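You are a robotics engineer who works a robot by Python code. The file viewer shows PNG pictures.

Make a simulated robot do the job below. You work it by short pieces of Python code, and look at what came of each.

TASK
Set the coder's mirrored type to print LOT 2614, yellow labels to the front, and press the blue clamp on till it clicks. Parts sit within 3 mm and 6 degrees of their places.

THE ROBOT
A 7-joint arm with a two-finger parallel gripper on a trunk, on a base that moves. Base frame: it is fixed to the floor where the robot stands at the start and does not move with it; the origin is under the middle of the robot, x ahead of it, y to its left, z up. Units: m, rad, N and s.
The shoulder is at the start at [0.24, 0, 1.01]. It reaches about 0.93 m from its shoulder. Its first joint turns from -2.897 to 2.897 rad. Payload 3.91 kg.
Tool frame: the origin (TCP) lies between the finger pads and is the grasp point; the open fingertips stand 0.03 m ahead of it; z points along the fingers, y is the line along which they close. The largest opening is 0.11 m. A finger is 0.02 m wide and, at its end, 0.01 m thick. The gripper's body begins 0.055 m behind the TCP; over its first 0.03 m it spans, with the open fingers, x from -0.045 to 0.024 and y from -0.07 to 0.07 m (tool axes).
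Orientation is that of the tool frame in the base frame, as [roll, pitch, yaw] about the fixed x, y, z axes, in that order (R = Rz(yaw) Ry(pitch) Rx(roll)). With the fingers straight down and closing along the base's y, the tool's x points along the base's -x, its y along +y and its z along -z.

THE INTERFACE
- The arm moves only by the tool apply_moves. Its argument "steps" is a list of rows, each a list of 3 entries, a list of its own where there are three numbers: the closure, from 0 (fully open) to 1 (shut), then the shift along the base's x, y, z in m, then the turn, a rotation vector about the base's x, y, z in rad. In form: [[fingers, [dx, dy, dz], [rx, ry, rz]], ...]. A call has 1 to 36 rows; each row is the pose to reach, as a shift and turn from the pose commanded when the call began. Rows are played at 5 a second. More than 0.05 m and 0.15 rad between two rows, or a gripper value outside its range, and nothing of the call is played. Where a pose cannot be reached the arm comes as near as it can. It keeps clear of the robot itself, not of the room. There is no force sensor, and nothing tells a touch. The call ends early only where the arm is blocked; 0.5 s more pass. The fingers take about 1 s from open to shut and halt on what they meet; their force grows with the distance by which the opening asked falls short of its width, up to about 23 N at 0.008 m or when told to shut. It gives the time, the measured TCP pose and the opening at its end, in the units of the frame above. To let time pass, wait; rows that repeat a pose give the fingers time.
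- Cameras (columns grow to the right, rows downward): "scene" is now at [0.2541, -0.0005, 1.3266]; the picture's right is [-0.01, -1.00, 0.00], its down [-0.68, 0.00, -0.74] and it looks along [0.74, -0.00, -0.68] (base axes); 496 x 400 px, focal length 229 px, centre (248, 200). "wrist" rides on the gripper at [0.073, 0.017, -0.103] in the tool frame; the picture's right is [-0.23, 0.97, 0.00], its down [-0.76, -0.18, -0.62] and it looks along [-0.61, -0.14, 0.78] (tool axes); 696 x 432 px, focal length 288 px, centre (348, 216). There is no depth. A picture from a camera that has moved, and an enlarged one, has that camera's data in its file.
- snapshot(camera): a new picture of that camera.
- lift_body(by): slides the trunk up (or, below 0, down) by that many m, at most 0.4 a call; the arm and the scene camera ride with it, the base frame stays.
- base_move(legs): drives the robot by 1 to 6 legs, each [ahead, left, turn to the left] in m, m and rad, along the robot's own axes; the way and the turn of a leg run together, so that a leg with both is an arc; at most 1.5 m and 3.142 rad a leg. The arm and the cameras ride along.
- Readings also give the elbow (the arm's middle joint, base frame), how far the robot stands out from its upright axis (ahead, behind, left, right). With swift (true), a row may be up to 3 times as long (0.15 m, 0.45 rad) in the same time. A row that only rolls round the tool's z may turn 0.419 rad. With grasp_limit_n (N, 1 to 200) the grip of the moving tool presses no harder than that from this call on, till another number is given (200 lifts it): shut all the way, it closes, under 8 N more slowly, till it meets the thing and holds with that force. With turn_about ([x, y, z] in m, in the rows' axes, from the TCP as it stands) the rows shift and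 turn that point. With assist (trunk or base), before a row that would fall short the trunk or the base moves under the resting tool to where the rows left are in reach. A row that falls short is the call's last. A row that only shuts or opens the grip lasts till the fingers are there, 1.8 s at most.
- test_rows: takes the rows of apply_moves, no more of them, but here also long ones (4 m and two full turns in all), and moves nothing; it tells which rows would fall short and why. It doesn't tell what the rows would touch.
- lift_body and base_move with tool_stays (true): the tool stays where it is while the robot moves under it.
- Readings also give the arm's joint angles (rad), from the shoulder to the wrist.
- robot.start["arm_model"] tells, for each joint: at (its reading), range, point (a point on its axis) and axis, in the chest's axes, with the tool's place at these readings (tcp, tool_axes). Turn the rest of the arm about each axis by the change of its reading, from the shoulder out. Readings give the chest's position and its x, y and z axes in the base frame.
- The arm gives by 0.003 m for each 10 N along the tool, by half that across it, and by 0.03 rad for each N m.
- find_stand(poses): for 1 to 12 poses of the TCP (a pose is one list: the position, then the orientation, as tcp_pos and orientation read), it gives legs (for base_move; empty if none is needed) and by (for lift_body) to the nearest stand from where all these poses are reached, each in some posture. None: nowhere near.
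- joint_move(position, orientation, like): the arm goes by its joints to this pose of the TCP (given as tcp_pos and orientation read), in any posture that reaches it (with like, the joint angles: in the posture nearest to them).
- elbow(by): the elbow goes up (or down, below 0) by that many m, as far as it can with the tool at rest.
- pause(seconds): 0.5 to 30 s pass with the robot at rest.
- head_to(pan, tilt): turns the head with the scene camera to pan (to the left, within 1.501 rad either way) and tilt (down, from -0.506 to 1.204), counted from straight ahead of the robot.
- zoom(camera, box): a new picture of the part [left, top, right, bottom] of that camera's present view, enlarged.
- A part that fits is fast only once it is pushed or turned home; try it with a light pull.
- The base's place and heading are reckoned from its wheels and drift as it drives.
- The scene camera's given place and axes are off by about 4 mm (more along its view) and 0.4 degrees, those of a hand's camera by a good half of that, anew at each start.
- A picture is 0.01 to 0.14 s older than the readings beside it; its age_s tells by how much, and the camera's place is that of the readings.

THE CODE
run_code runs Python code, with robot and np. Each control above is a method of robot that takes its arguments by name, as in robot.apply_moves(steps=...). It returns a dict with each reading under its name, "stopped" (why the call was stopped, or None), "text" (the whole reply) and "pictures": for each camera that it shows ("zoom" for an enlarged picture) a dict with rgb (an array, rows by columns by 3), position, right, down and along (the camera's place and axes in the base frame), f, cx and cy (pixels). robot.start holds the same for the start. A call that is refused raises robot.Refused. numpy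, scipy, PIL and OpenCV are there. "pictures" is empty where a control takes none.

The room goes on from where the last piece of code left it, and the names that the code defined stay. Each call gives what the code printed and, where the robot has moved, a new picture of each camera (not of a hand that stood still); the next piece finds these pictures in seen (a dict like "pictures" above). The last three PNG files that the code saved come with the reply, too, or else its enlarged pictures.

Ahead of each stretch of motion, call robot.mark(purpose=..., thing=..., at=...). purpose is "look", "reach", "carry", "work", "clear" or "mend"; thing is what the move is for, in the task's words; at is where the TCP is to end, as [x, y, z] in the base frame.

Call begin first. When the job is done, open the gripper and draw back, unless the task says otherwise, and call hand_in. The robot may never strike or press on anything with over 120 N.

Request:
begin()

```text
The code runs in /workdir/runs/start0.
clock: 0.0
tcp_pos: [0.4798, 0.0439, 1.1623]
orientation: [-3.141, 0.001, -3.141]
opening: 0.1101
joint angles: [1.065, 2.012, -0.674, 2.056, -0.672, 2.011, -1.719]
elbow: [0.4102, -0.2616, 1.1865]
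trunk travel left (down, up): [-0.525, 0.157]
robot x, y, heading: [0.0013, -0.0006, -0.0]
stands out: [0.525, 0.34, 0.34, 0.34]
chest position: [0.1392, 0.0001, 1.0103]
chest axes: [[1.0, 0.0, 0.0], [0.0, 1.0, 0.0], [0.0, 0.0, 1.0]]
head pan, tilt: [-0.007, 0.745]
at 0 s; pictures: scene, wrist
```

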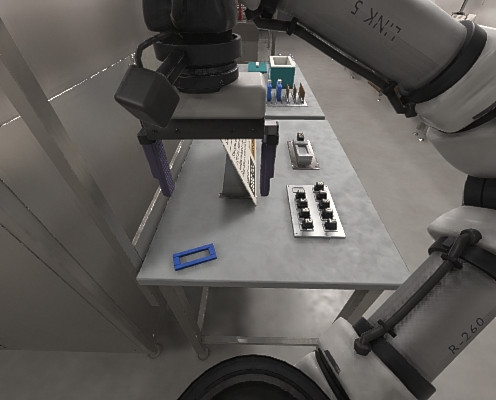

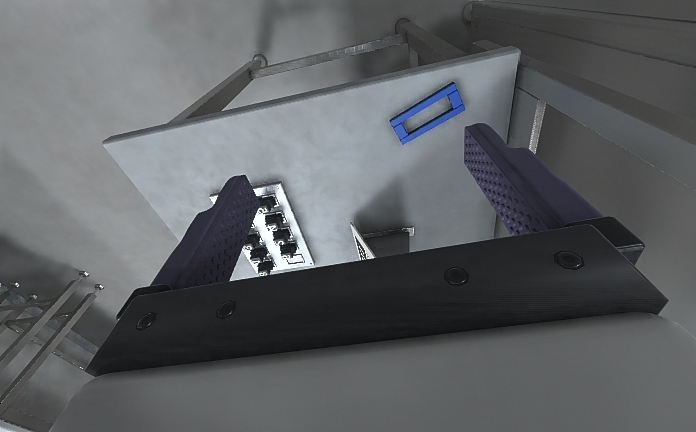

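```python
print(robot.start.keys())
print(robot.start['text'] if 'text' in robot.start else '')
print(robot.start['arm_model'])
for k,v in robot.start['pictures'].items():
    print(k,{a:b for a,b in v.items() if a!='rgb'})
from PIL import Image
def sv(p,name): Image.fromarray(p['rgb']).save(name)
z=robot.zoom(camera='scene',box=[275,170,365,245]); print(z['pictures'].keys()); sv(z['pictures']['zoom'],'z1.png')
z2=robot.zoom(camera='scene',box=[265,115,345,180]); sv(z2['pictures']['zoom'],'z2.png')
z3=robot.zoom(camera='scene',box=[195,125,295,210]); sv(z3['pictures']['zoom'],'z3.png')
print({a:b for a,b in z['pictures']['zoom'].items() if a!='rgb'})
```

```text
dict_keys(['stopped', 'text', 'clock', 'tcp_pos', 'orientation', 'opening', 'joint angles', 'elbow', 'trunk travel left (down, up)', 'robot x, y, heading', 'stands out', 'chest position', 'chest axes', 'head pan, tilt', 'pictures', 'arm_model'])
clock: 0.0
tcp_pos: [0.4798, 0.0439, 1.1623]
orientation: [-3.141, 0.001, -3.141]
opening: 0.1101
joint angles: [1.065, 2.012, -0.674, 2.056, -0.672, 2.011, -1.719]
elbow: [0.4102, -0.2616, 1.1865]
trunk travel left (down, up): [-0.525, 0.157]
robot x, y, heading: [0.0013, -0.0006, -0.0]
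stands out: [0.525, 0.34, 0.34, 0.34]
chest position: [0.1392, 0.0001, 1.0103]
chest axes: [[1.0, 0.0, 0.0], [0.0, 1.0, 0.0], [0.0, 0.0, 1.0]]
head pan, tilt: [-0.007, 0.745]
{'at': [1.065, 2.01306, -0.67317, 2.05635, -0.67213, 2.00992, -1.71985], 'range': [[-2.86234, 2.86234], [-1.15192, 2.16421], [-2.56563, 2.56563], [0.03491, 2.56563], [-2.86234, 2.86234], [-2.00713, 2.00713], [-3.00197, 3.00197]], 'point': [[0.1, 0.0, 0.1], [0.1, 0.0, 0.0], [0.1473, -0.0854, 0.0462], [0.2712, -0.2636, 0.179], [0.3066, -0.1754, 0.253], [0.3396, 0.0437, 0.3571], [0.3396, 0.0437, 0.2871]], 'axis': [[0.0, 0.0, -1.0], [-0.8748, -0.4846, 0.0], [0.4379, -0.7906, 0.428], [-0.8132, -0.1455, 0.5634], [0.1345, 0.895, 0.4252], [-0.9889, 0.1487, -0.0002], [0.0002, 0.0, -1.0]], 'slides': [False, False, False, False, False, False, False], 'tcp': [0.3396, 0.0437, 0.1521], 'tool_axes': [[-1.0, 0.0001, -0.0002], [0.0001, 1.0, 0.0], [0.0002, 0.0, -1.0]]}
scene {'position': array([ 2.5410e-01, -5.0000e-04,  1.3266e+00]), 'right': array([-0.0063, -1.    ,  0.    ]), 'down': array([-0.6776,  0.0043, -0.7355]), 'along': array([ 0.7354, -0.0047, -0.6776]), 'f': 228.8, 'cx': 248.0, 'cy': 200.0, 'age_s': 0.053}
wrist {'position': array([0.4074, 0.0608, 1.2655]), 'right': array([ 2.265e-01,  9.740e-01, -9.000e-04]), 'down': array([ 0.7615, -0.1766,  0.6236]), 'along': array([ 0.6072, -0.142 , -0.7818]), 'f': 287.7, 'cx': 348.0, 'cy': 216.0, 'age_s': 0.033}
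dict_keys(['zoom'])
{'position': array([ 2.5410e-01, -5.0000e-04,  1.3266e+00]), 'right': array([-0.0063, -1.    ,  0.    ]), 'down': array([-0.6776,  0.0043, -0.7355]), 'along': array([ 0.7354, -0.0047, -0.6776]), 'f': 1220.1, 'cx': -136.0, 'cy': 160.0, 'age_s': 0.053}
at 0 s; pictures: z1.png, z2.png, z3.png
```

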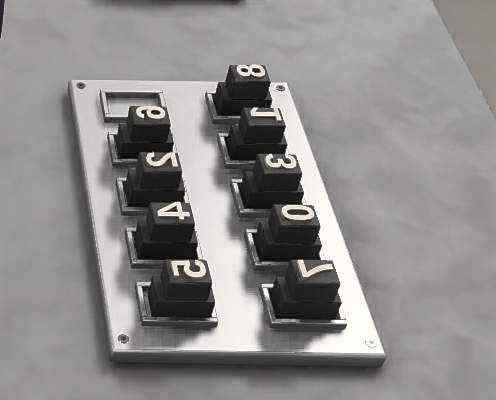

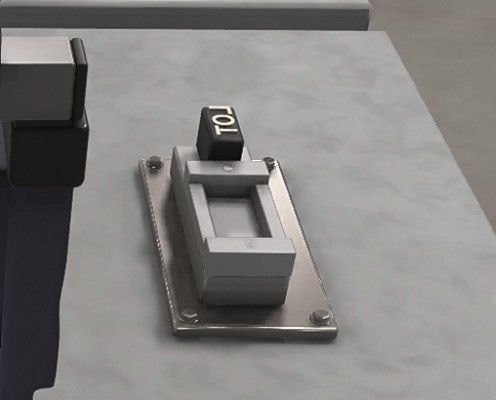

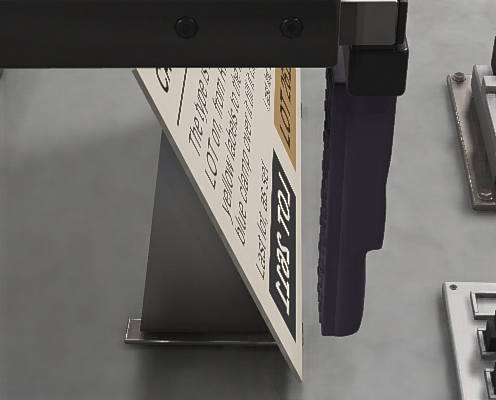

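```python
z=robot.zoom(camera='scene',box=[285,175,345,240]); sv(z['pictures']['zoom'],'z1.png')
z2=robot.zoom(camera='scene',box=[165,232,225,282]); sv(z2['pictures']['zoom'],'z2.png')
z3=robot.zoom(camera='wrist',box=[205,170,325,285]); sv(z3['pictures']['zoom'],'z3.png')
```

```text
at 0 s; pictures: z1.png, z2.png, z3.png
```

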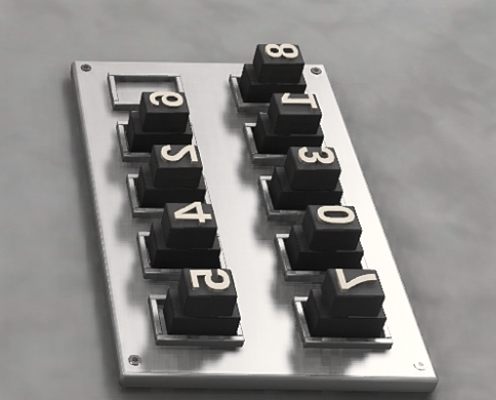

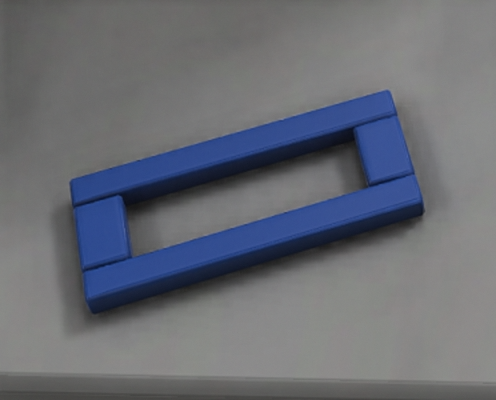

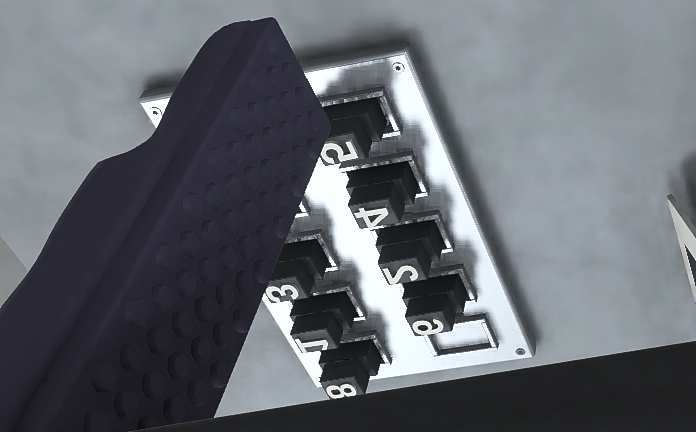

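```python
import cv2
from scipy.spatial.transform import Rotation as Rot
def ray(p,u,v):
    d=np.array(p['along'])+np.array(p['right'])*(u-p['cx'])/p['f']+np.array(p['down'])*(v-p['cy'])/p['f']
    return np.array(p['position']), d/np.linalg.norm(d)
def hit(p,u,v,z):
    o,d=ray(p,u,v); return o+d*(z-o[2])/d[2]
def proj(p,X):
    X=np.asarray(X,float)-np.array(p['position'])
    w=X@np.array(p['along'])
    return np.stack([p['cx']+p['f']*(X@np.array(p['right']))/w, p['cy']+p['f']*(X@np.array(p['down']))/w],-1)
def tri(*obs):
    A=np.zeros((3,3));b=np.zeros(3);rs=[]
    for p,u,v in obs:
        o,d=ray(p,u,v);M=np.eye(3)-np.outer(d,d);A+=M;b+=M@o;rs.append((o,M))
    X=np.linalg.solve(A,b)
    return X,[round(float(np.linalg.norm(M@(X-o))),4) for o,M in rs]
np.set_printoptions(precision=4,suppress=True)
S1=z['pictures']['zoom'];S2=z2['pictures']['zoom'];W3=z3['pictures']['zoom']
print('screw near-left',tri((S1,134,360),(W3,398,67)))
print('screw near-right',tri((S1,420,366),(W3,156,112)))
print('screw far-left',tri((S1,86,68),(W3,520,351)))
print('5 top',tri((S1,210,278),(W3,340,152)))
print('4 top',tri((S1,192,213),(W3,372,216)))
print('2 top',tri((S1,179,153),(W3,403,275)))
print('6 top',tri((S1,165,99),(W3,427,326)))
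print('1 top',tri((S1,298,100),(W3,312,344)))
print('8 top',tri((S1,281,50),(W3,341,390)))
z4=robot.zoom(camera='wrist',box=[375,70,485,155]); W4=z4['pictures']['zoom'];sv(W4,'z1.png')
z5=robot.zoom(camera='wrist',box=[335,205,425,275]); W5=z5['pictures']['zoom'];sv(W5,'z2.png')
z6=robot.zoom(camera='scene',box=[280,125,330,175]); S6=z6['pictures']['zoom'];sv(S6,'z3.png')
```

```text
screw near-left (array([ 0.6715, -0.1401,  0.8055]), [0.0043, 0.0043])
screw near-right (array([ 0.672 , -0.2773,  0.7997]), [0.0035, 0.0035])
screw far-left (array([ 0.9076, -0.1523,  0.7883]), [0.0049, 0.0049])
5 top (array([ 0.6981, -0.1765,  0.8324]), [0.0045, 0.0045])
4 top (array([ 0.7419, -0.177 ,  0.8321]), [0.004, 0.004])
2 top (array([ 0.7937, -0.1814,  0.8242]), [0.0042, 0.0042])
6 top (array([ 0.8315, -0.1802,  0.8292]), [0.0041, 0.0041])
1 top (array([ 0.8316, -0.2529,  0.8281]), [0.0039, 0.0039])
8 top (array([ 0.8777, -0.2551,  0.8255]), [0.0043, 0.0043])
at 0 s; pictures: z1.png, z2.png, z3.png
```

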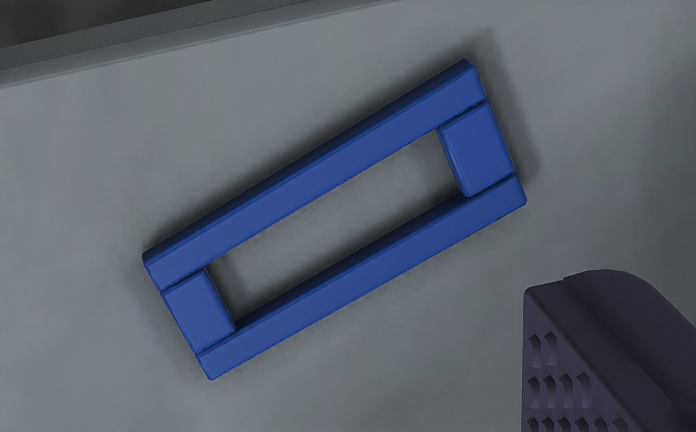

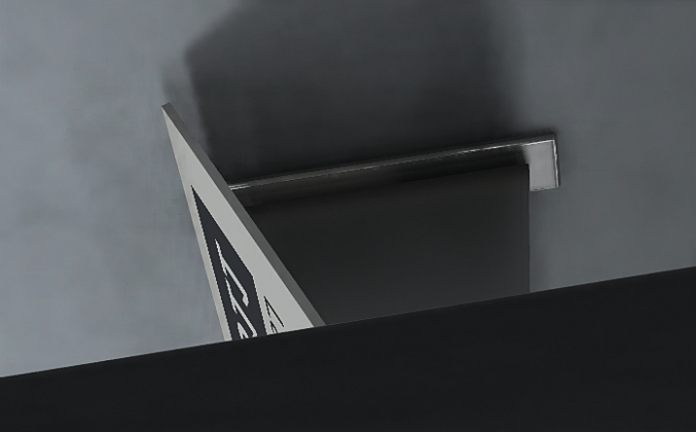

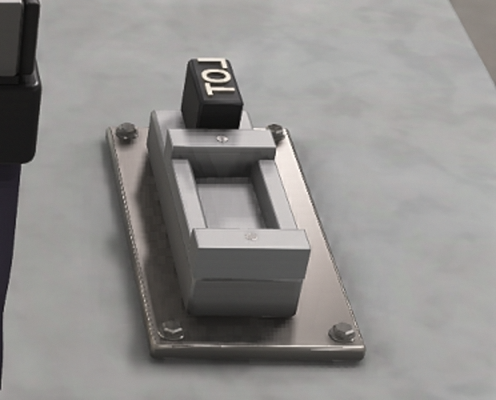

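```python
S0=robot.start['pictures']['scene'];W0=robot.start['pictures']['wrist']
print('near-left corner',tri((S0,137,280),(W0,520,47)))
print('near-right corner',tri((S0,407,285),(W0,103,141)))
print('clamp', tri((S2,70,181),(W4,526,202)),tri((S2,390,91),(W4,210,379)),tri((S2,421,200),(W4,143,260)),tri((S2,88,299),(W4,472,66)))
for n,(u,v) in dict(nl=(137,280),nr=(407,285),fr=(326,120),cardnear=(256,205)).items(): print(n,hit(S0,u,v,0.79))
for n,(u,v,zz) in dict(b1=(172,330,.80),b2=(343,330,.80),b3=(126,130,.8),b4=(275,130,.8),s1=(250,236,.84),s2=(221,139,.84),lot=(218,76,.86)).items(): print(n,hit(S6,u,v,zz))
im=Image.fromarray(S0['rgb']).resize((1488,1200),Image.LANCZOS); im.save('z1.png')
```

```text
near-left corner (array([0.5183, 0.2589, 0.835 ]), [0.0053, 0.0053])
near-right corner (array([ 0.5073, -0.3691,  0.826 ]), [0.001, 0.001])
clamp (array([0.5869, 0.1926, 0.8326]), [0.0047, 0.0047]) (array([0.6286, 0.0974, 0.8205]), [0.0053, 0.0053]) (array([0.5827, 0.0818, 0.8251]), [0.0049, 0.0049]) (array([0.5454, 0.1775, 0.8323]), [0.0046, 0.0046])
nl [0.542  0.2762 0.79  ]
nr [ 0.5246 -0.3944  0.79  ]
fr [ 1.4923 -0.4435  0.79  ]
cardnear [ 0.8114 -0.0311  0.79  ]
b1 [ 1.0259 -0.1976  0.8   ]
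b2 [ 1.0253 -0.284   0.8   ]
b3 [ 1.2328 -0.2034  0.8   ]
b4 [ 1.2322 -0.2911  0.8   ]
s1 [ 1.0496 -0.2348  0.84  ]
s2 [ 1.1482 -0.2379  0.84  ]
lot [ 1.1812 -0.239   0.86  ]
at 0 s; pictures: z1.png
```

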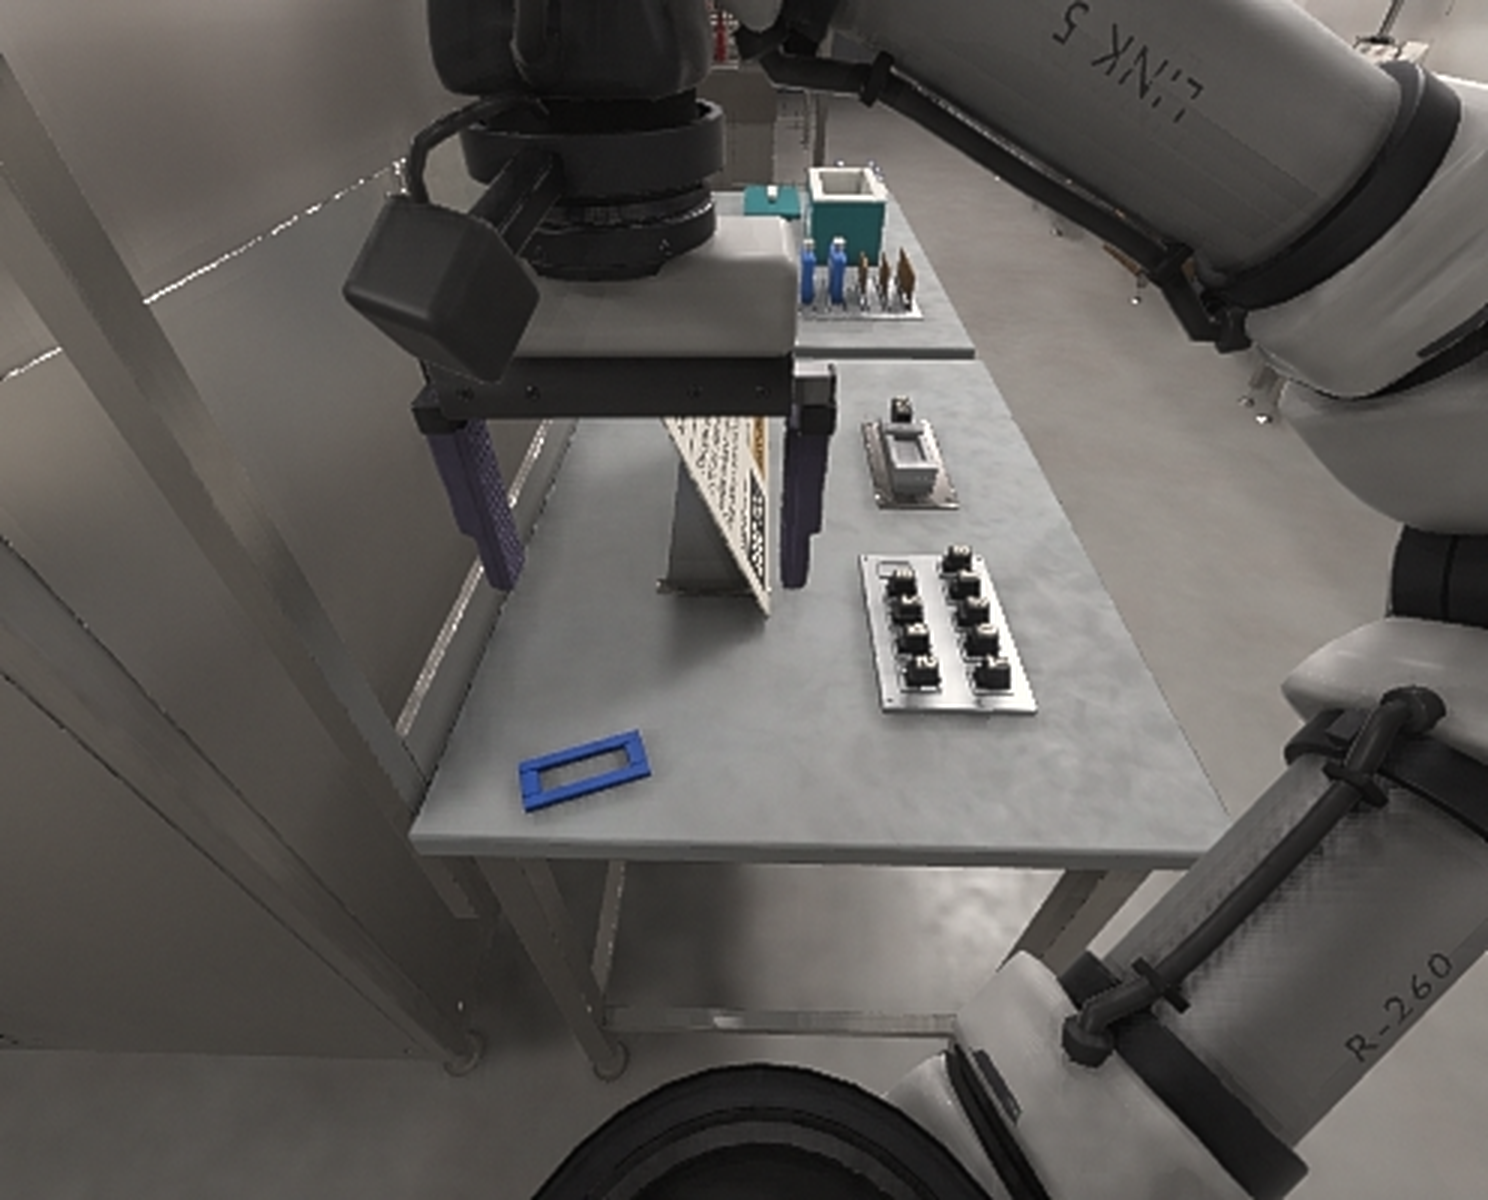

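```python
robot.mark(purpose='look',thing='the floor in front of the bench',at=[0.48,0.044,1.162])
r=robot.head_to(pan=-1.15,tilt=0.75)
print(r['text'])
```

```text
clock: 1.8
tcp_pos: [0.4798, 0.0439, 1.1623]
orientation: [-3.141, 0.001, -3.141]
opening: 0.1101
joint angles: [1.065, 2.012, -0.674, 2.056, -0.672, 2.011, -1.719]
elbow: [0.4102, -0.2616, 1.1865]
trunk travel left (down, up): [-0.525, 0.157]
robot x, y, heading: [0.0013, -0.0006, -0.0]
stands out: [0.525, 0.34, 0.34, 0.34]
chest position: [0.1392, 0.0001, 1.0103]
chest axes: [[1.0, 0.0, 0.0], [0.0, 1.0, 0.0], [0.0, 0.0, 1.0]]
head pan, tilt: [-1.15, 0.75]
at 2 s; pictures: scene, wrist
```

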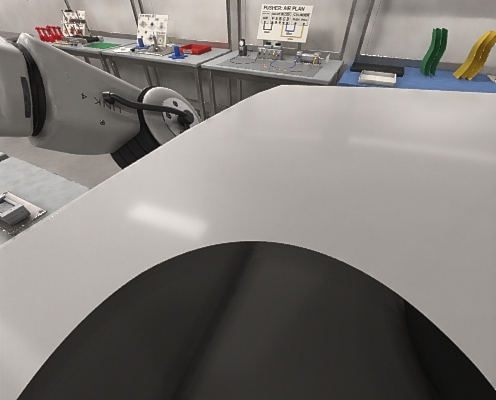

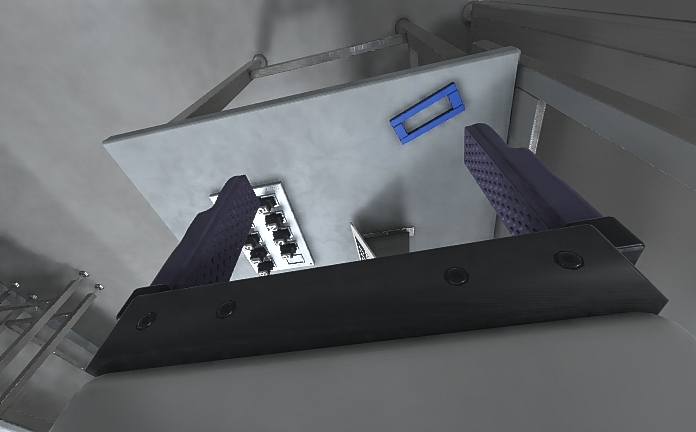

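```python
p=seen['scene'];print({a:b for a,b in p.items() if a!='rgb'})
for uv in [(83,273),(99,287),(15,286),(0,0),(0,150),(0,250),(100,0),(260,60),(403,25),(468,12)]: print(uv,hit(W0,*uv,0.0))
for uv in [(1262/3,415/3),(1135/3,298/3),(610/3,1065/3),(460/3,1055/3)]: print(uv,hit(S0,*uv,0.0))
for uv in [(200,67),(335,82),(340,84),(496,90),(130,52)]: print(uv,hit(p,*uv,0.8))
```

```text
{'position': array([ 0.2042, -0.0764,  1.3261]), 'right': array([-0.9128, -0.4084,  0.    ]), 'down': array([-0.2786,  0.6227, -0.7312]), 'along': array([ 0.2986, -0.6674, -0.6822]), 'f': 228.8, 'cx': 248.0, 'cy': 200.0, 'age_s': 0.046}
(83, 273) [ 1.465  -2.0069  0.    ]
(99, 287) [ 1.6163 -2.0148  0.    ]
(15, 286) [ 1.4743 -2.5794 -0.    ]
(0, 0) [ 0.1657 -1.1425  0.    ]
(0, 150) [ 0.6246 -1.6922  0.    ]
(0, 250) [ 1.1649 -2.3395  0.    ]
(100, 0) [ 0.2456 -0.7993  0.    ]
(260, 60) [ 0.5487 -0.3282  0.    ]
(403, 25) [0.5608 0.2316 0.    ]
(468, 12) [0.5745 0.4634 0.    ]
(420.6666666666667, 138.33333333333334) [ 2.7815 -2.1052  0.    ]
(378.3333333333333, 99.33333333333333) [ 4.1138 -2.1599  0.    ]
(203.33333333333334, 355.0) [0.5673 0.2177 0.    ]
(153.33333333333334, 351.6666666666667) [0.583  0.4685 0.    ]
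(200, 67) [ 1.5382 -2.007   0.8   ]
(335, 82) [ 0.3684 -2.0488  0.8   ]
(340, 84) [ 0.3272 -2.0142  0.8   ]
(496, 90) [-0.6818 -2.3189  0.8   ]
(130, 52) [ 2.592  -2.2378  0.8   ]
at 2 s; pictures: none, as the robot has not moved
```

```python
def twist(dx,dy,th):
    V=np.array([[np.sin(th),-(1-np.cos(th))],[1-np.cos(th),np.sin(th)]])/th
    a=np.linalg.solve(V,[dx,dy]); return [float(a[0]),float(a[1]),th]
leg2=twist(0.82,-0.31,np.radians(88)); print(leg2)
robot.mark(purpose='reach',thing='the type tray, from the front of the bench',at=[0.79,-0.33,1.162])
r=robot.base_move(legs=[[0,-0.5,0],leg2]); print(r['text'])
r=robot.head_to(pan=0.0,tilt=0.85); print(r['text'])
```

```text
[0.41402584838115924, -0.8762361539847826, np.float64(1.53588974175501)]
clock: 13.0
tcp_pos: [0.7877, -0.3336, 1.1619]
orientation: [3.141, -0.002, -1.589]
opening: 0.1101
joint angles: [1.065, 2.012, -0.674, 2.056, -0.672, 2.011, -1.719]
elbow: [1.0929, -0.4089, 1.1932]
trunk travel left (down, up): [-0.525, 0.157]
robot x, y, heading: [0.8207, -0.8161, 1.551]
stands out: [0.525, 0.34, 0.34, 0.34]
chest position: [0.8257, -0.6743, 1.0102]
chest axes: [[0.0172, 0.9999, -0.0001], [-0.9999, 0.0172, -0.0002], [-0.0002, 0.0001, 1.0]]
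head pan, tilt: [-1.15, 0.75]
cut short: leg 2
clock: 14.8
tcp_pos: [0.788, -0.3336, 1.162]
orientation: [3.141, -0.002, -1.589]
opening: 0.1101
joint angles: [1.065, 2.012, -0.674, 2.056, -0.672, 2.011, -1.719]
elbow: [1.0943, -0.4079, 1.1897]
trunk travel left (down, up): [-0.525, 0.157]
robot x, y, heading: [0.8209, -0.8161, 1.551]
stands out: [0.525, 0.34, 0.34, 0.34]
chest position: [0.826, -0.6743, 1.0102]
chest axes: [[0.0172, 0.9999, 0.0], [-0.9999, 0.0172, 0.0], [0.0, 0.0, 1.0]]
head pan, tilt: [-0.002, 0.85]
at 15 s; pictures: scene, wrist
```

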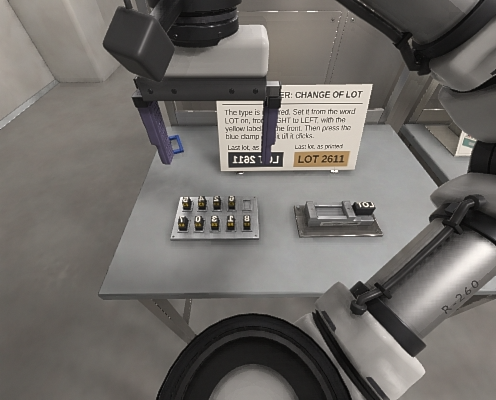

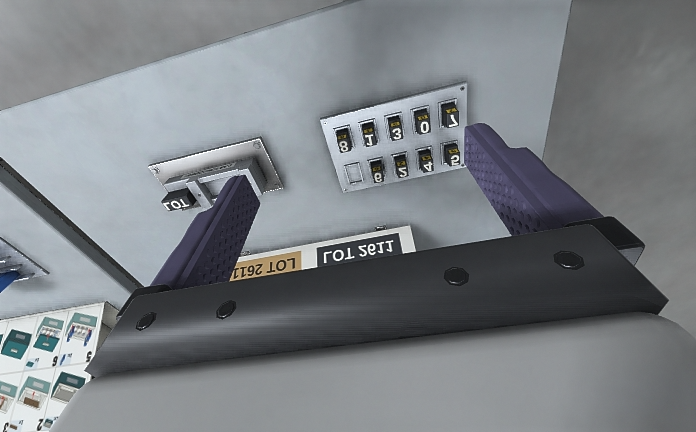

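```python
SA=seen['scene'];WA=seen['wrist']
print(r['stopped'])
def zm(cam,box,name=None):
    p=robot.zoom(camera=cam,box=[int(b) for b in box])['pictures']['zoom']
    if name: sv(p,name)
    return p
A1=zm('scene',[212,75,382,185],'z1.png');A2=zm('scene',[165,178,265,255],'z2.png');A3=zm('scene',[288,175,388,255],'z3.png')
for uv in [(99,293),(310,292),(160,124),(395,124),(470,262)]: print(uv,hit(SA,*uv,0.8))
```

```text
None
(99, 293) [ 0.5009 -0.3786  0.8   ]
(310, 292) [ 0.9698 -0.3853  0.8   ]
(160, 124) [0.4705 0.3278 0.8   ]
(395, 124) [1.4708 0.3089 0.8   ]
(470, 262) [ 1.3734 -0.3211  0.8   ]
at 15 s; pictures: z1.png, z2.png, z3.png
```

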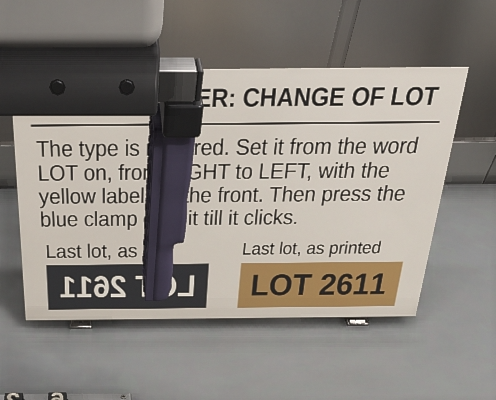

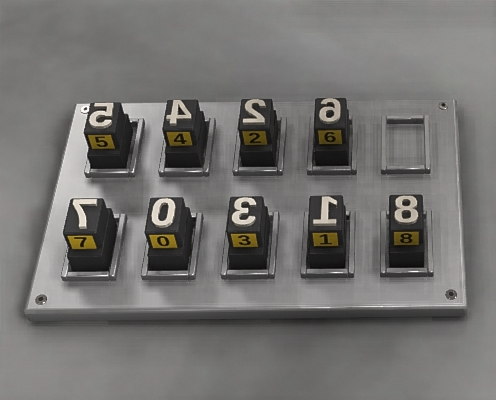

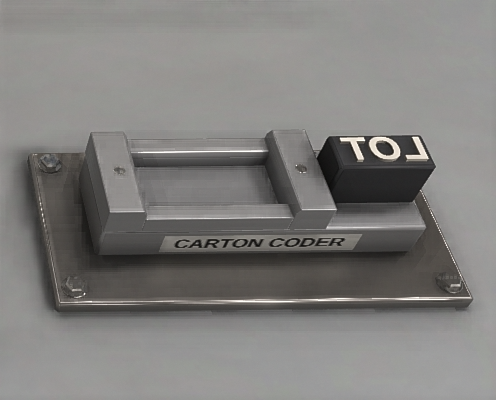

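```python
A4=zm('scene',[300,188,362,238],'z1.png');A5=zm('scene',[192,186,254,236],'z2.png');B1=zm('wrist',[140,125,290,220],'z3.png')
```

```text
at 15 s; pictures: z1.png, z2.png, z3.png
```

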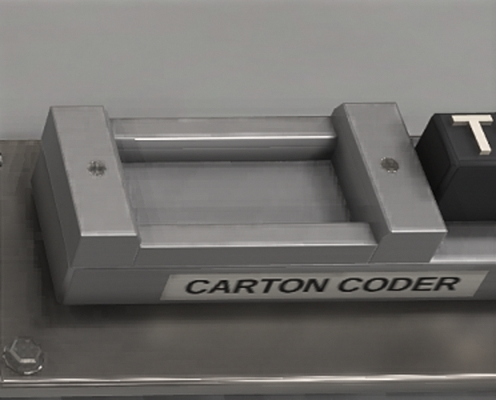

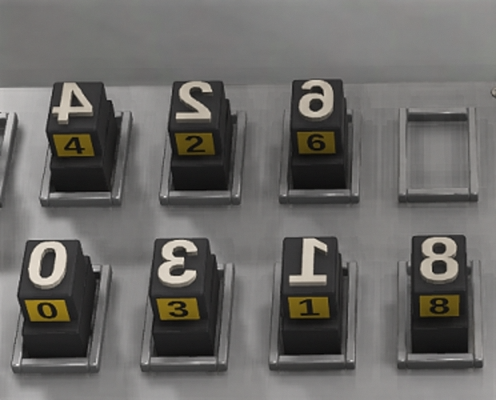

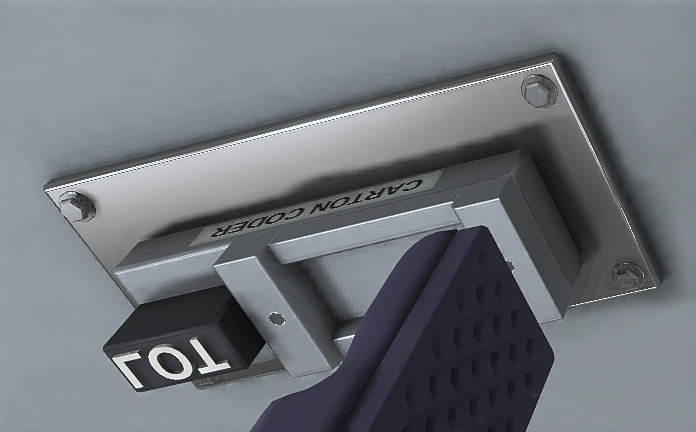

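```python
B2=zm('wrist',[312,78,488,198],'z1.png');B3=zm('wrist',[325,108,441,188],'z2.png'); A6=zm('scene',[150,120,200,165],'z3.png')
```

```text
at 15 s; pictures: z1.png, z2.png, z3.png
```

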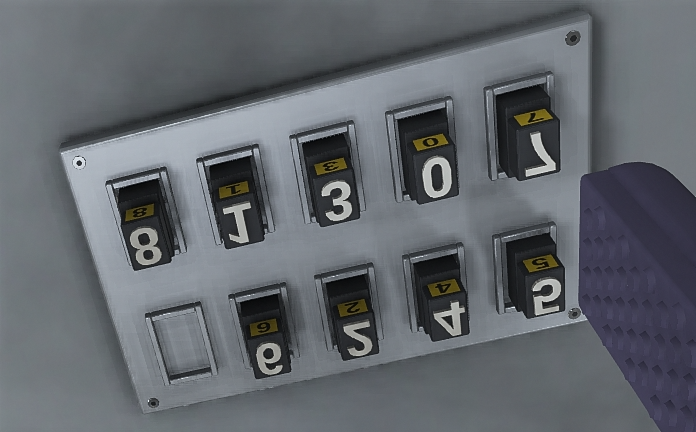

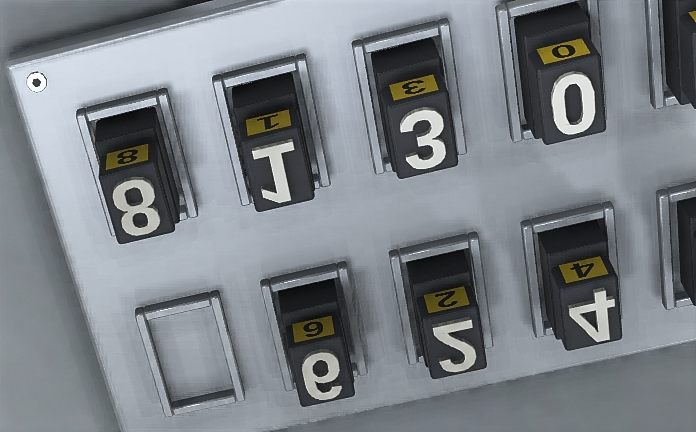

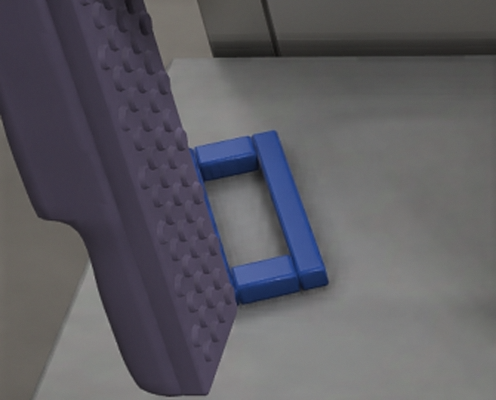

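```python
from scipy.optimize import least_squares
# observations: name -> list of (picture, camera type, stand id, u, v)
obs={
 'tFL':[(S1,'s',0,420,366),(W3,'w',0,156,112),(A2,'s',1,41,299),(B2,'w',1,572,38)],
 'tBL':[(S1,'s',0,134,360),(W3,'w',0,398,67),(A2,'s',1,85,108),(B2,'w',1,574,313)],
 'tBR':[(S1,'s',0,86,68),(W3,'w',0,520,351),(A2,'s',1,443,105),(B2,'w',1,153,403)],
 'tFR':[(S1,'s',0,316,71),(A2,'s',1,451,294),(B2,'w',1,79,162)],
 '8':[(S1,'s',0,281,50),(W3,'w',0,341,390),(A5,'s',1,439,258),(B3,'w',1,137,206)],
 '0':[(S1,'s',0,336,215),(A5,'s',1,48,263),(B3,'w',1,574,103)],
 '6':[(S1,'s',0,165,99),(W3,'w',0,427,326),(A5,'s',1,316,98),(B3,'w',1,321,376)],
 'hL':[(S6,'s',0,250,236),(A4,'s',1,97,168),(B1,'w',1,509,266)],
 'hR':[(S6,'s',0,221,139),(A4,'s',1,389,164),(B1,'w',1,277,319)],
 'O':[(S6,'s',0,220,75),(A3,'s',1,383,149),(B1,'w',1,171,367)],
 'bFL':[(S6,'s',0,343,330),(A3,'s',1,74,285),(B1,'w',1,538,93)],
 'bBL':[(S6,'s',0,172,329),(A3,'s',1,50,161),(B1,'w',1,627,276)],
 'bFR':[(S6,'s',0,275,129),(A3,'s',1,449,280),(B1,'w',1,75,209)],
}
def adj(p,dpos,drot):
    R=np.stack([p['right'],p['down'],p['along']],1)
    R2=R@Rot.from_rotvec(drot).as_matrix()
    q=dict(p);q['position']=np.array(p['position'])+R@dpos;q['right'],q['down'],q['along']=R2.T
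    return q
names=list(obs)
X0=np.array([tri(*[(o[0],o[3],o[4]) for o in obs[n]])[0] for n in names])
def res(x):
    cs={'s':x[0:6],'w':x[6:12]};dr=x[12:15];X=x[15:].reshape(-1,3);out=[]
    for n,P in zip(names,X):
        for p,c,st,u,v in obs[n]:
            Q=P
            if st==0: Q=Rot.from_rotvec([0,0,dr[2]]).apply(P-[.8,-.2,0])+[.8+dr[0],-.2+dr[1],0]
            q=adj(p,cs[c][:3],cs[c][3:]); out+=list((proj(q,Q)-[u,v])/2.0)
    out+=list(x[0:3]/.004)+list(x[3:6]/.005)+list(x[6:9]/.002)+list(x[9:12]/.003)+list(dr/[.02,.02,.03])
    return np.array(out)
so=least_squares(res,np.r_[np.zeros(15),X0.ravel()],x_scale=0.001)
print(so.x[:15],np.abs(so.fun).max(),so.cost)
PT={n:P for n,P in zip(names,so.x[15:].reshape(-1,3))}
for n in names: print(n,PT[n])
cal={'s':so.x[0:6],'w':so.x[6:12]}
```

```text
[-0.0034  0.0008  0.0006 -0.003  -0.0053 -0.0034 -0.001  -0.     -0.0005
 -0.0018 -0.0015  0.0024  0.0198 -0.0143 -0.0208] 1.6027690513377024 8.648084379119263
tFL [ 0.6387 -0.2508  0.8199]
tBL [ 0.6387 -0.1212  0.8206]
tBR [ 0.8483 -0.1219  0.8208]
tFR [ 0.8482 -0.2516  0.8209]
8 [ 0.8257 -0.2206  0.8525]
0 [ 0.7024 -0.2204  0.8523]
6 [ 0.7849 -0.1525  0.8525]
hL [ 0.9936 -0.1973  0.8581]
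hR [ 1.0881 -0.1976  0.8585]
O [ 1.1236 -0.1988  0.8765]
bFL [ 0.9688 -0.244   0.8221]
bBL [ 0.9692 -0.1621  0.8216]
bFR [ 1.1621 -0.2446  0.8237]
at 15 s; pictures: none, as the robot has not moved
```

```python
def C(p,c): return adj(p,cal[c][:3],cal[c][3:])
def hitp(p,u,v,ax,val):
    o,d=ray(p,u,v); return o+d*(val-o[ax])/d[ax]
a4=C(A4,'s');a5=C(A5,'s');b1=C(B1,'w');b3=C(B3,'w');a3=C(A3,'s')
for uv in [(50,106),(103,106),(78,236),(138,236),(343,103),(396,103),(389,232),(446,232)]: print('blocktop',uv,hit(a4,*uv,0.858))
yf=hit(a4,138,236,.858)[1]
for uv in [(72,267),(133,267),(372,262),(430,262),(140,248),(378,245),(64,303)]: print('front',uv,hitp(a4,*uv,1,yf))
zw=hitp(a4,140,248,1,yf)[2]
for uv in [(137,226),(372,223),(112,118),(333,116),(116,139),(336,137)]: print('walltop',uv,hit(a4,*uv,zw))
yb=hit(a4,116,139,zw)[1]
for uv in [(122,163),(330,160)]: print('floor',uv,hitp(a4,*uv,1,yb))
print('wrist view')
for uv in [(213,266),(255,256),(293,377),(331,368),(455,209),(498,199)]: print('blocktop',uv,hit(b1,*uv,0.858))
print('pieces')
for n,pts in {'2':[(174,81),(224,81),(169,124),(219,124)],'6':[(294,80),(342,80),(291,123),(340,123)],'4':[(54,82),(104,82),(45,124),(96,124)],'1':[(284,237),(338,237),(281,286),(336,286)]}.items():
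    print(n,[hit(a5,*uv,0.851) for uv in pts])
im=Image.fromarray(A5['rgb']).crop((150,60,380,220)).resize((1380,960),Image.LANCZOS);im=Image.fromarray((255*(np.array(im)/255)**0.6).astype('uint8'));im.save('z1.png')
im=Image.fromarray(B3['rgb']).crop((250,210,520,420)).resize((1350,1050),Image.LANCZOS);im=Image.fromarray((255*(np.array(im)/255)**0.6).astype('uint8'));im.save('z2.png')
im=Image.fromarray(S1['rgb']).crop((140,220,420,370)).resize((1400,750),Image.LANCZOS);im=Image.fromarray((255*(np.array(im)/255)**0.6).astype('uint8'));im.save('z3.png')
```

```text
blocktop (50, 106) [ 0.9835 -0.1709  0.858 ]
blocktop (103, 106) [ 1.0011 -0.1712  0.858 ]
blocktop (78, 236) [ 0.9826 -0.2245  0.858 ]
blocktop (138, 236) [ 1.0013 -0.2248  0.858 ]
blocktop (343, 103) [ 1.0809 -0.171   0.858 ]
blocktop (396, 103) [ 1.0984 -0.1713  0.858 ]
blocktop (389, 232) [ 1.08   -0.2243  0.858 ]
blocktop (446, 232) [ 1.0978 -0.2246  0.858 ]
front (72, 267) [ 0.9839 -0.2248  0.8419]
front (133, 267) [ 1.0035 -0.2248  0.8415]
front (372, 262) [ 1.0795 -0.2248  0.8427]
front (430, 262) [ 1.0982 -0.2248  0.8424]
front (140, 248) [ 1.0034 -0.2248  0.8517]
front (378, 245) [ 1.0784 -0.2248  0.8518]
front (64, 303) [ 0.9853 -0.2248  0.8218]
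walltop (137, 226) [ 1.0043 -0.2161  0.8517]
walltop (372, 223) [ 1.0792 -0.216   0.8517]
walltop (112, 118) [ 1.0055 -0.1711  0.8517]
walltop (333, 116) [ 1.0794 -0.1712  0.8517]
walltop (116, 139) [ 1.0049 -0.1802  0.8517]
walltop (336, 137) [ 1.0778 -0.1804  0.8517]
floor (122, 163) [ 1.0097 -0.1802  0.839 ]
floor (330, 160) [ 1.0797 -0.1802  0.8394]
wrist view
blocktop (213, 266) [ 1.0983 -0.2242  0.858 ]
blocktop (255, 256) [ 1.0809 -0.2242  0.858 ]
blocktop (293, 377) [ 1.0981 -0.1715  0.858 ]
blocktop (331, 368) [ 1.0814 -0.1718  0.858 ]
blocktop (455, 209) [ 1.001  -0.2239  0.858 ]
blocktop (498, 199) [ 0.9843 -0.2238  0.858 ]
pieces
2 [array([ 0.7354, -0.1427,  0.851 ]), array([ 0.7526, -0.143 ,  0.851 ]), array([ 0.7354, -0.1622,  0.851 ]), array([ 0.7522, -0.1624,  0.851 ])]
6 [array([ 0.7766, -0.1428,  0.851 ]), array([ 0.7931, -0.1431,  0.851 ]), array([ 0.7764, -0.1624,  0.851 ]), array([ 0.7929, -0.1626,  0.851 ])]
4 [array([ 0.6943, -0.1426,  0.851 ]), array([ 0.7114, -0.1428,  0.851 ]), array([ 0.6937, -0.1616,  0.851 ]), array([ 0.7109, -0.1619,  0.851 ])]
1 [array([ 0.7763, -0.2104,  0.851 ]), array([ 0.7935, -0.2107,  0.851 ]), array([ 0.7762, -0.2296,  0.851 ]), array([ 0.7934, -0.2298,  0.851 ])]
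at 15 s; pictures: z1.png, z2.png, z3.png
```

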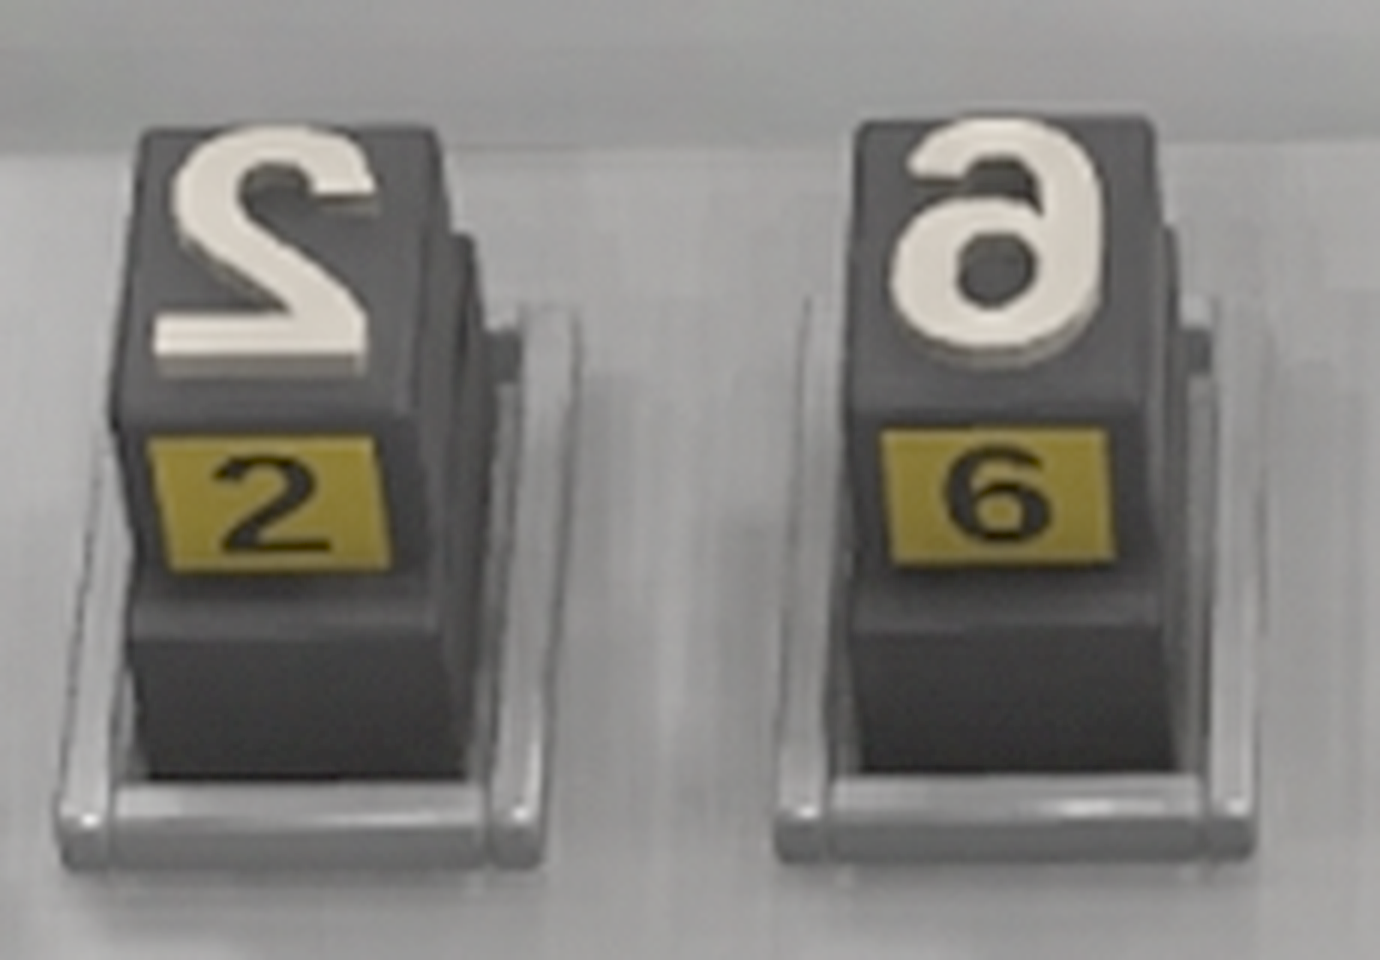

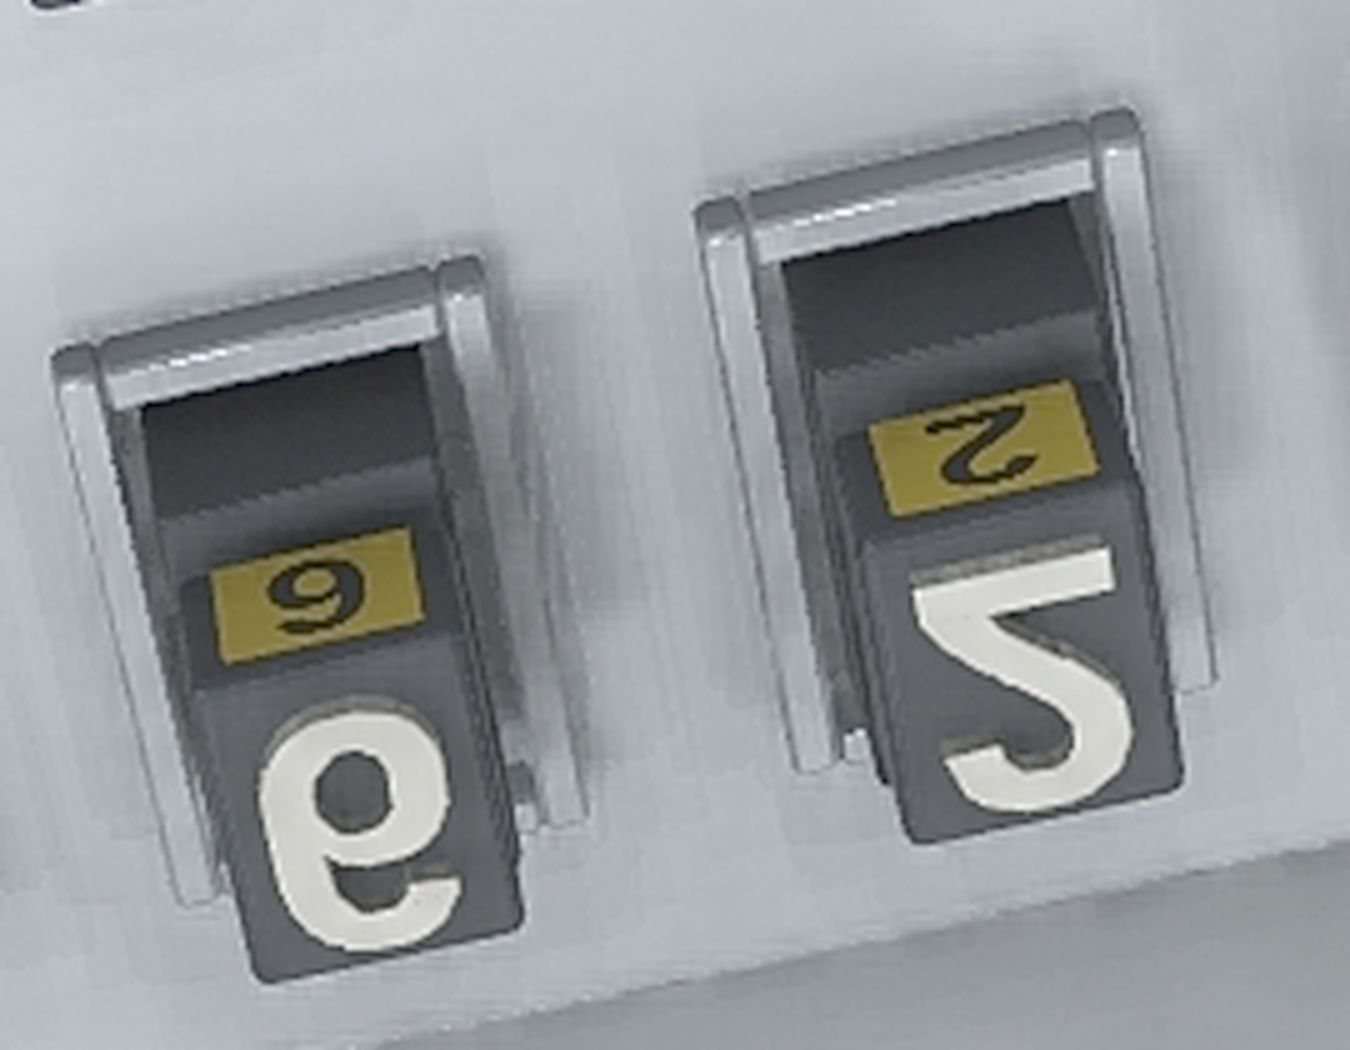

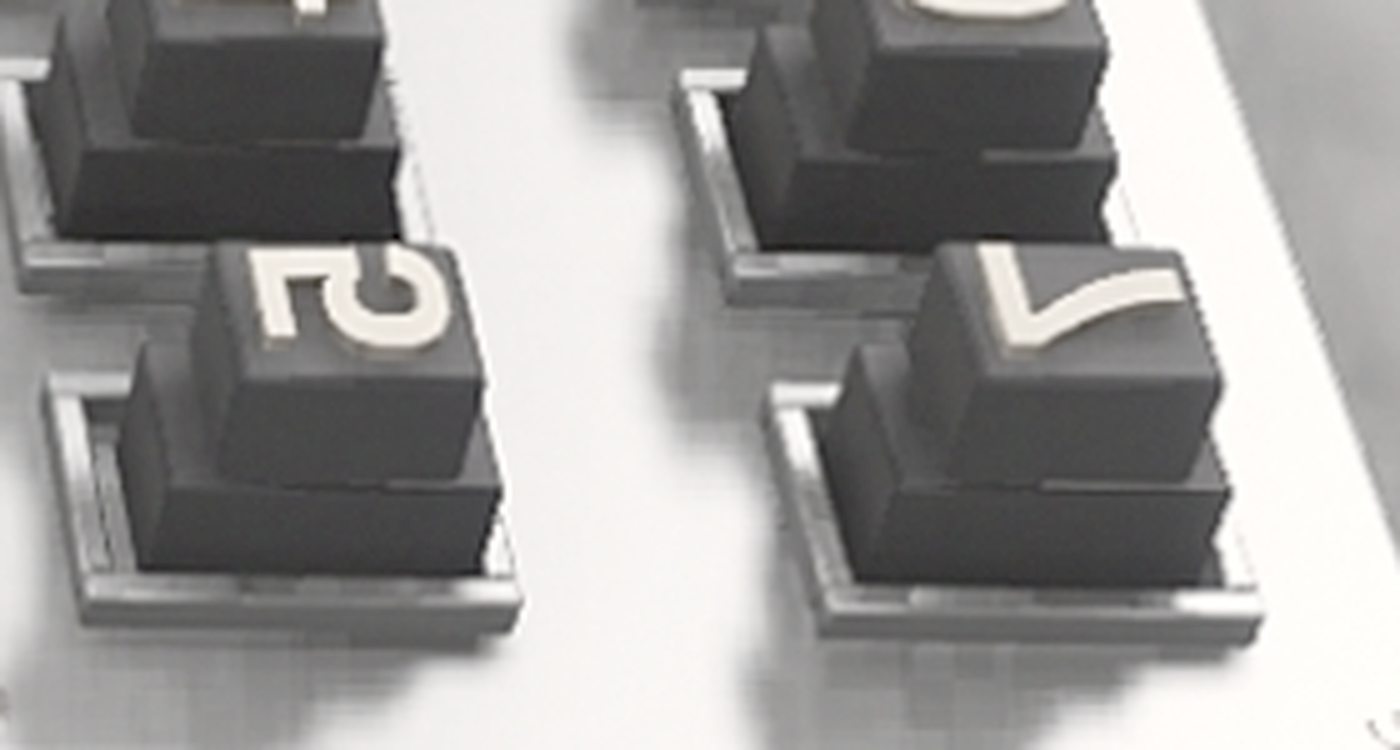

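```python
def RY(yaw): return Rot.from_euler('xyz',[np.pi,0,yaw])
state={'p':np.array(r['tcp_pos']),'R':Rot.from_euler('xyz',r['orientation']),'g':0.0,'r':r}
def clo(w): return float(np.clip(1-w/0.11,0,1))
def plan(pts,R1=None,g1=None,vmax=0.04,wmax=0.13,blend=0.03,n=None,rot=(0,1),gr=(0,1),nmin=2):
    """smooth path through pts (corners rounded); returns list of (g,p,R)"""
    p0=state['p'];R0=state['R'];g0=state['g']
    R1=R0 if R1 is None else R1; g1=g0 if g1 is None else g1
    P=[p0]+[np.array(q,float) for q in pts]
    dense=[P[0]]
    for i in range(1,len(P)-1):
        a=P[i-1]-P[i];b=P[i+1]-P[i];la=np.linalg.norm(a);lb=np.linalg.norm(b)
        bl=blend[i-1] if hasattr(blend,'__len__') else blend
        A=P[i]+a/la*min(bl,la*(1 if i==1 else .5));B=P[i]+b/lb*min(bl,lb*(1 if i==len(P)-2 else .5))
        for t in np.linspace(0,1,25): dense.append((1-t)**2*A+2*t*(1-t)*P[i]+t*t*B)
    dense.append(P[-1]);dense=np.array(dense)
    s=np.r_[0,np.cumsum(np.linalg.norm(np.diff(dense,axis=0),axis=1))];L=s[-1]
    rv=(R1*R0.inv()).as_rotvec();ang=np.linalg.norm(rv)
    def mk(n):
        t=np.arange(1,n+1)/n; e=t*t*(3-2*t)
        out=[]
        for ti,ei in zip(t,e):
            p=np.array([np.interp(ei*L,s,dense[:,k]) for k in range(3)])
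            f=np.clip((ti-rot[0])/(rot[1]-rot[0]),0,1);f=0.5*f+0.5*f*f*(3-2*f)
            fg=np.clip((ti-gr[0])/(gr[1]-gr[0]),0,1)
            out.append((g0+(g1-g0)*fg,p,Rot.from_rotvec(rv*f)*R0))
        return out
    if n: return mk(n)
    for n in range(nmin,80):
        o=mk(n);ps=np.array([p0]+[x[1] for x in o]);Rs=[R0]+[x[2] for x in o]
        if np.linalg.norm(np.diff(ps,axis=0),axis=1).max()<=vmax and max((Rs[i+1]*Rs[i].inv()).magnitude() for i in range(n))<=wmax: return o
def rows(path): return [[float(g),[float(v) for v in p-state['p']],[float(v) for v in (R*state['R'].inv()).as_rotvec()]] for g,p,R in path]
def play(path,**kw):
    r=robot.apply_moves(steps=rows(path),**kw)
    state['g'],state['p'],state['R']=path[-1];state['r']=r
    Rm=Rot.from_euler('xyz',r['orientation'])
    print('t',r['clock'],'tcp',r['tcp_pos'],'err mm',(np.array(r['tcp_pos'])-state['p'])*1000,'rot err',(Rm*state['R'].inv()).as_rotvec(),'open',r['opening'],'stopped',r['stopped'],'n',len(path))
    extra=[l for l in r['text'].split('\n') if l.split(':')[0] not in ('clock','tcp_pos','orientation','opening','trunk travel left (down, up)','robot x, y, heading','stands out','chest axes','head pan, tilt')]
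    print(' | '.join(extra))
    return r
RD=RY(np.pi)
pa=plan([[0.742,-0.17,1.0],[0.742,-0.1526,0.925]],RD,clo(0.045),blend=0.08,rot=(0,0.9))
print(len(pa))
t=robot.test_rows(steps=rows(pa)+[[0.6,list(np.array(q)-state['p']),rows(pa)[-1][2]] for q in [[0.742,-0.1526,0.868],[0.742,-0.1526,0.93],[1.07,-0.198,0.94],[1.07,-0.198,0.88]]])
print(t['text'])
print(robot.find_stand(poses=[[0.742,-0.1526,0.868,np.pi,0,np.pi],[1.07,-0.198,0.88,np.pi,0,np.pi],[0.57,0.16,0.85,np.pi,0,-1.2]])['text'])
a6=C(A6,'s')
for uv in [(253,133),(275,130),(328,273),(304,277)]: print(hit(a6,*uv,0.826))
```

```text
17
every row is in reach
legs: [[0.15, 0.0, 0.0]]
by: 0.0
[0.5589 0.1953 0.826 ]
[0.5678 0.1975 0.826 ]
[0.6077 0.0968 0.826 ]
[0.5986 0.0944 0.826 ]
at 15 s; pictures: scene, wrist
```

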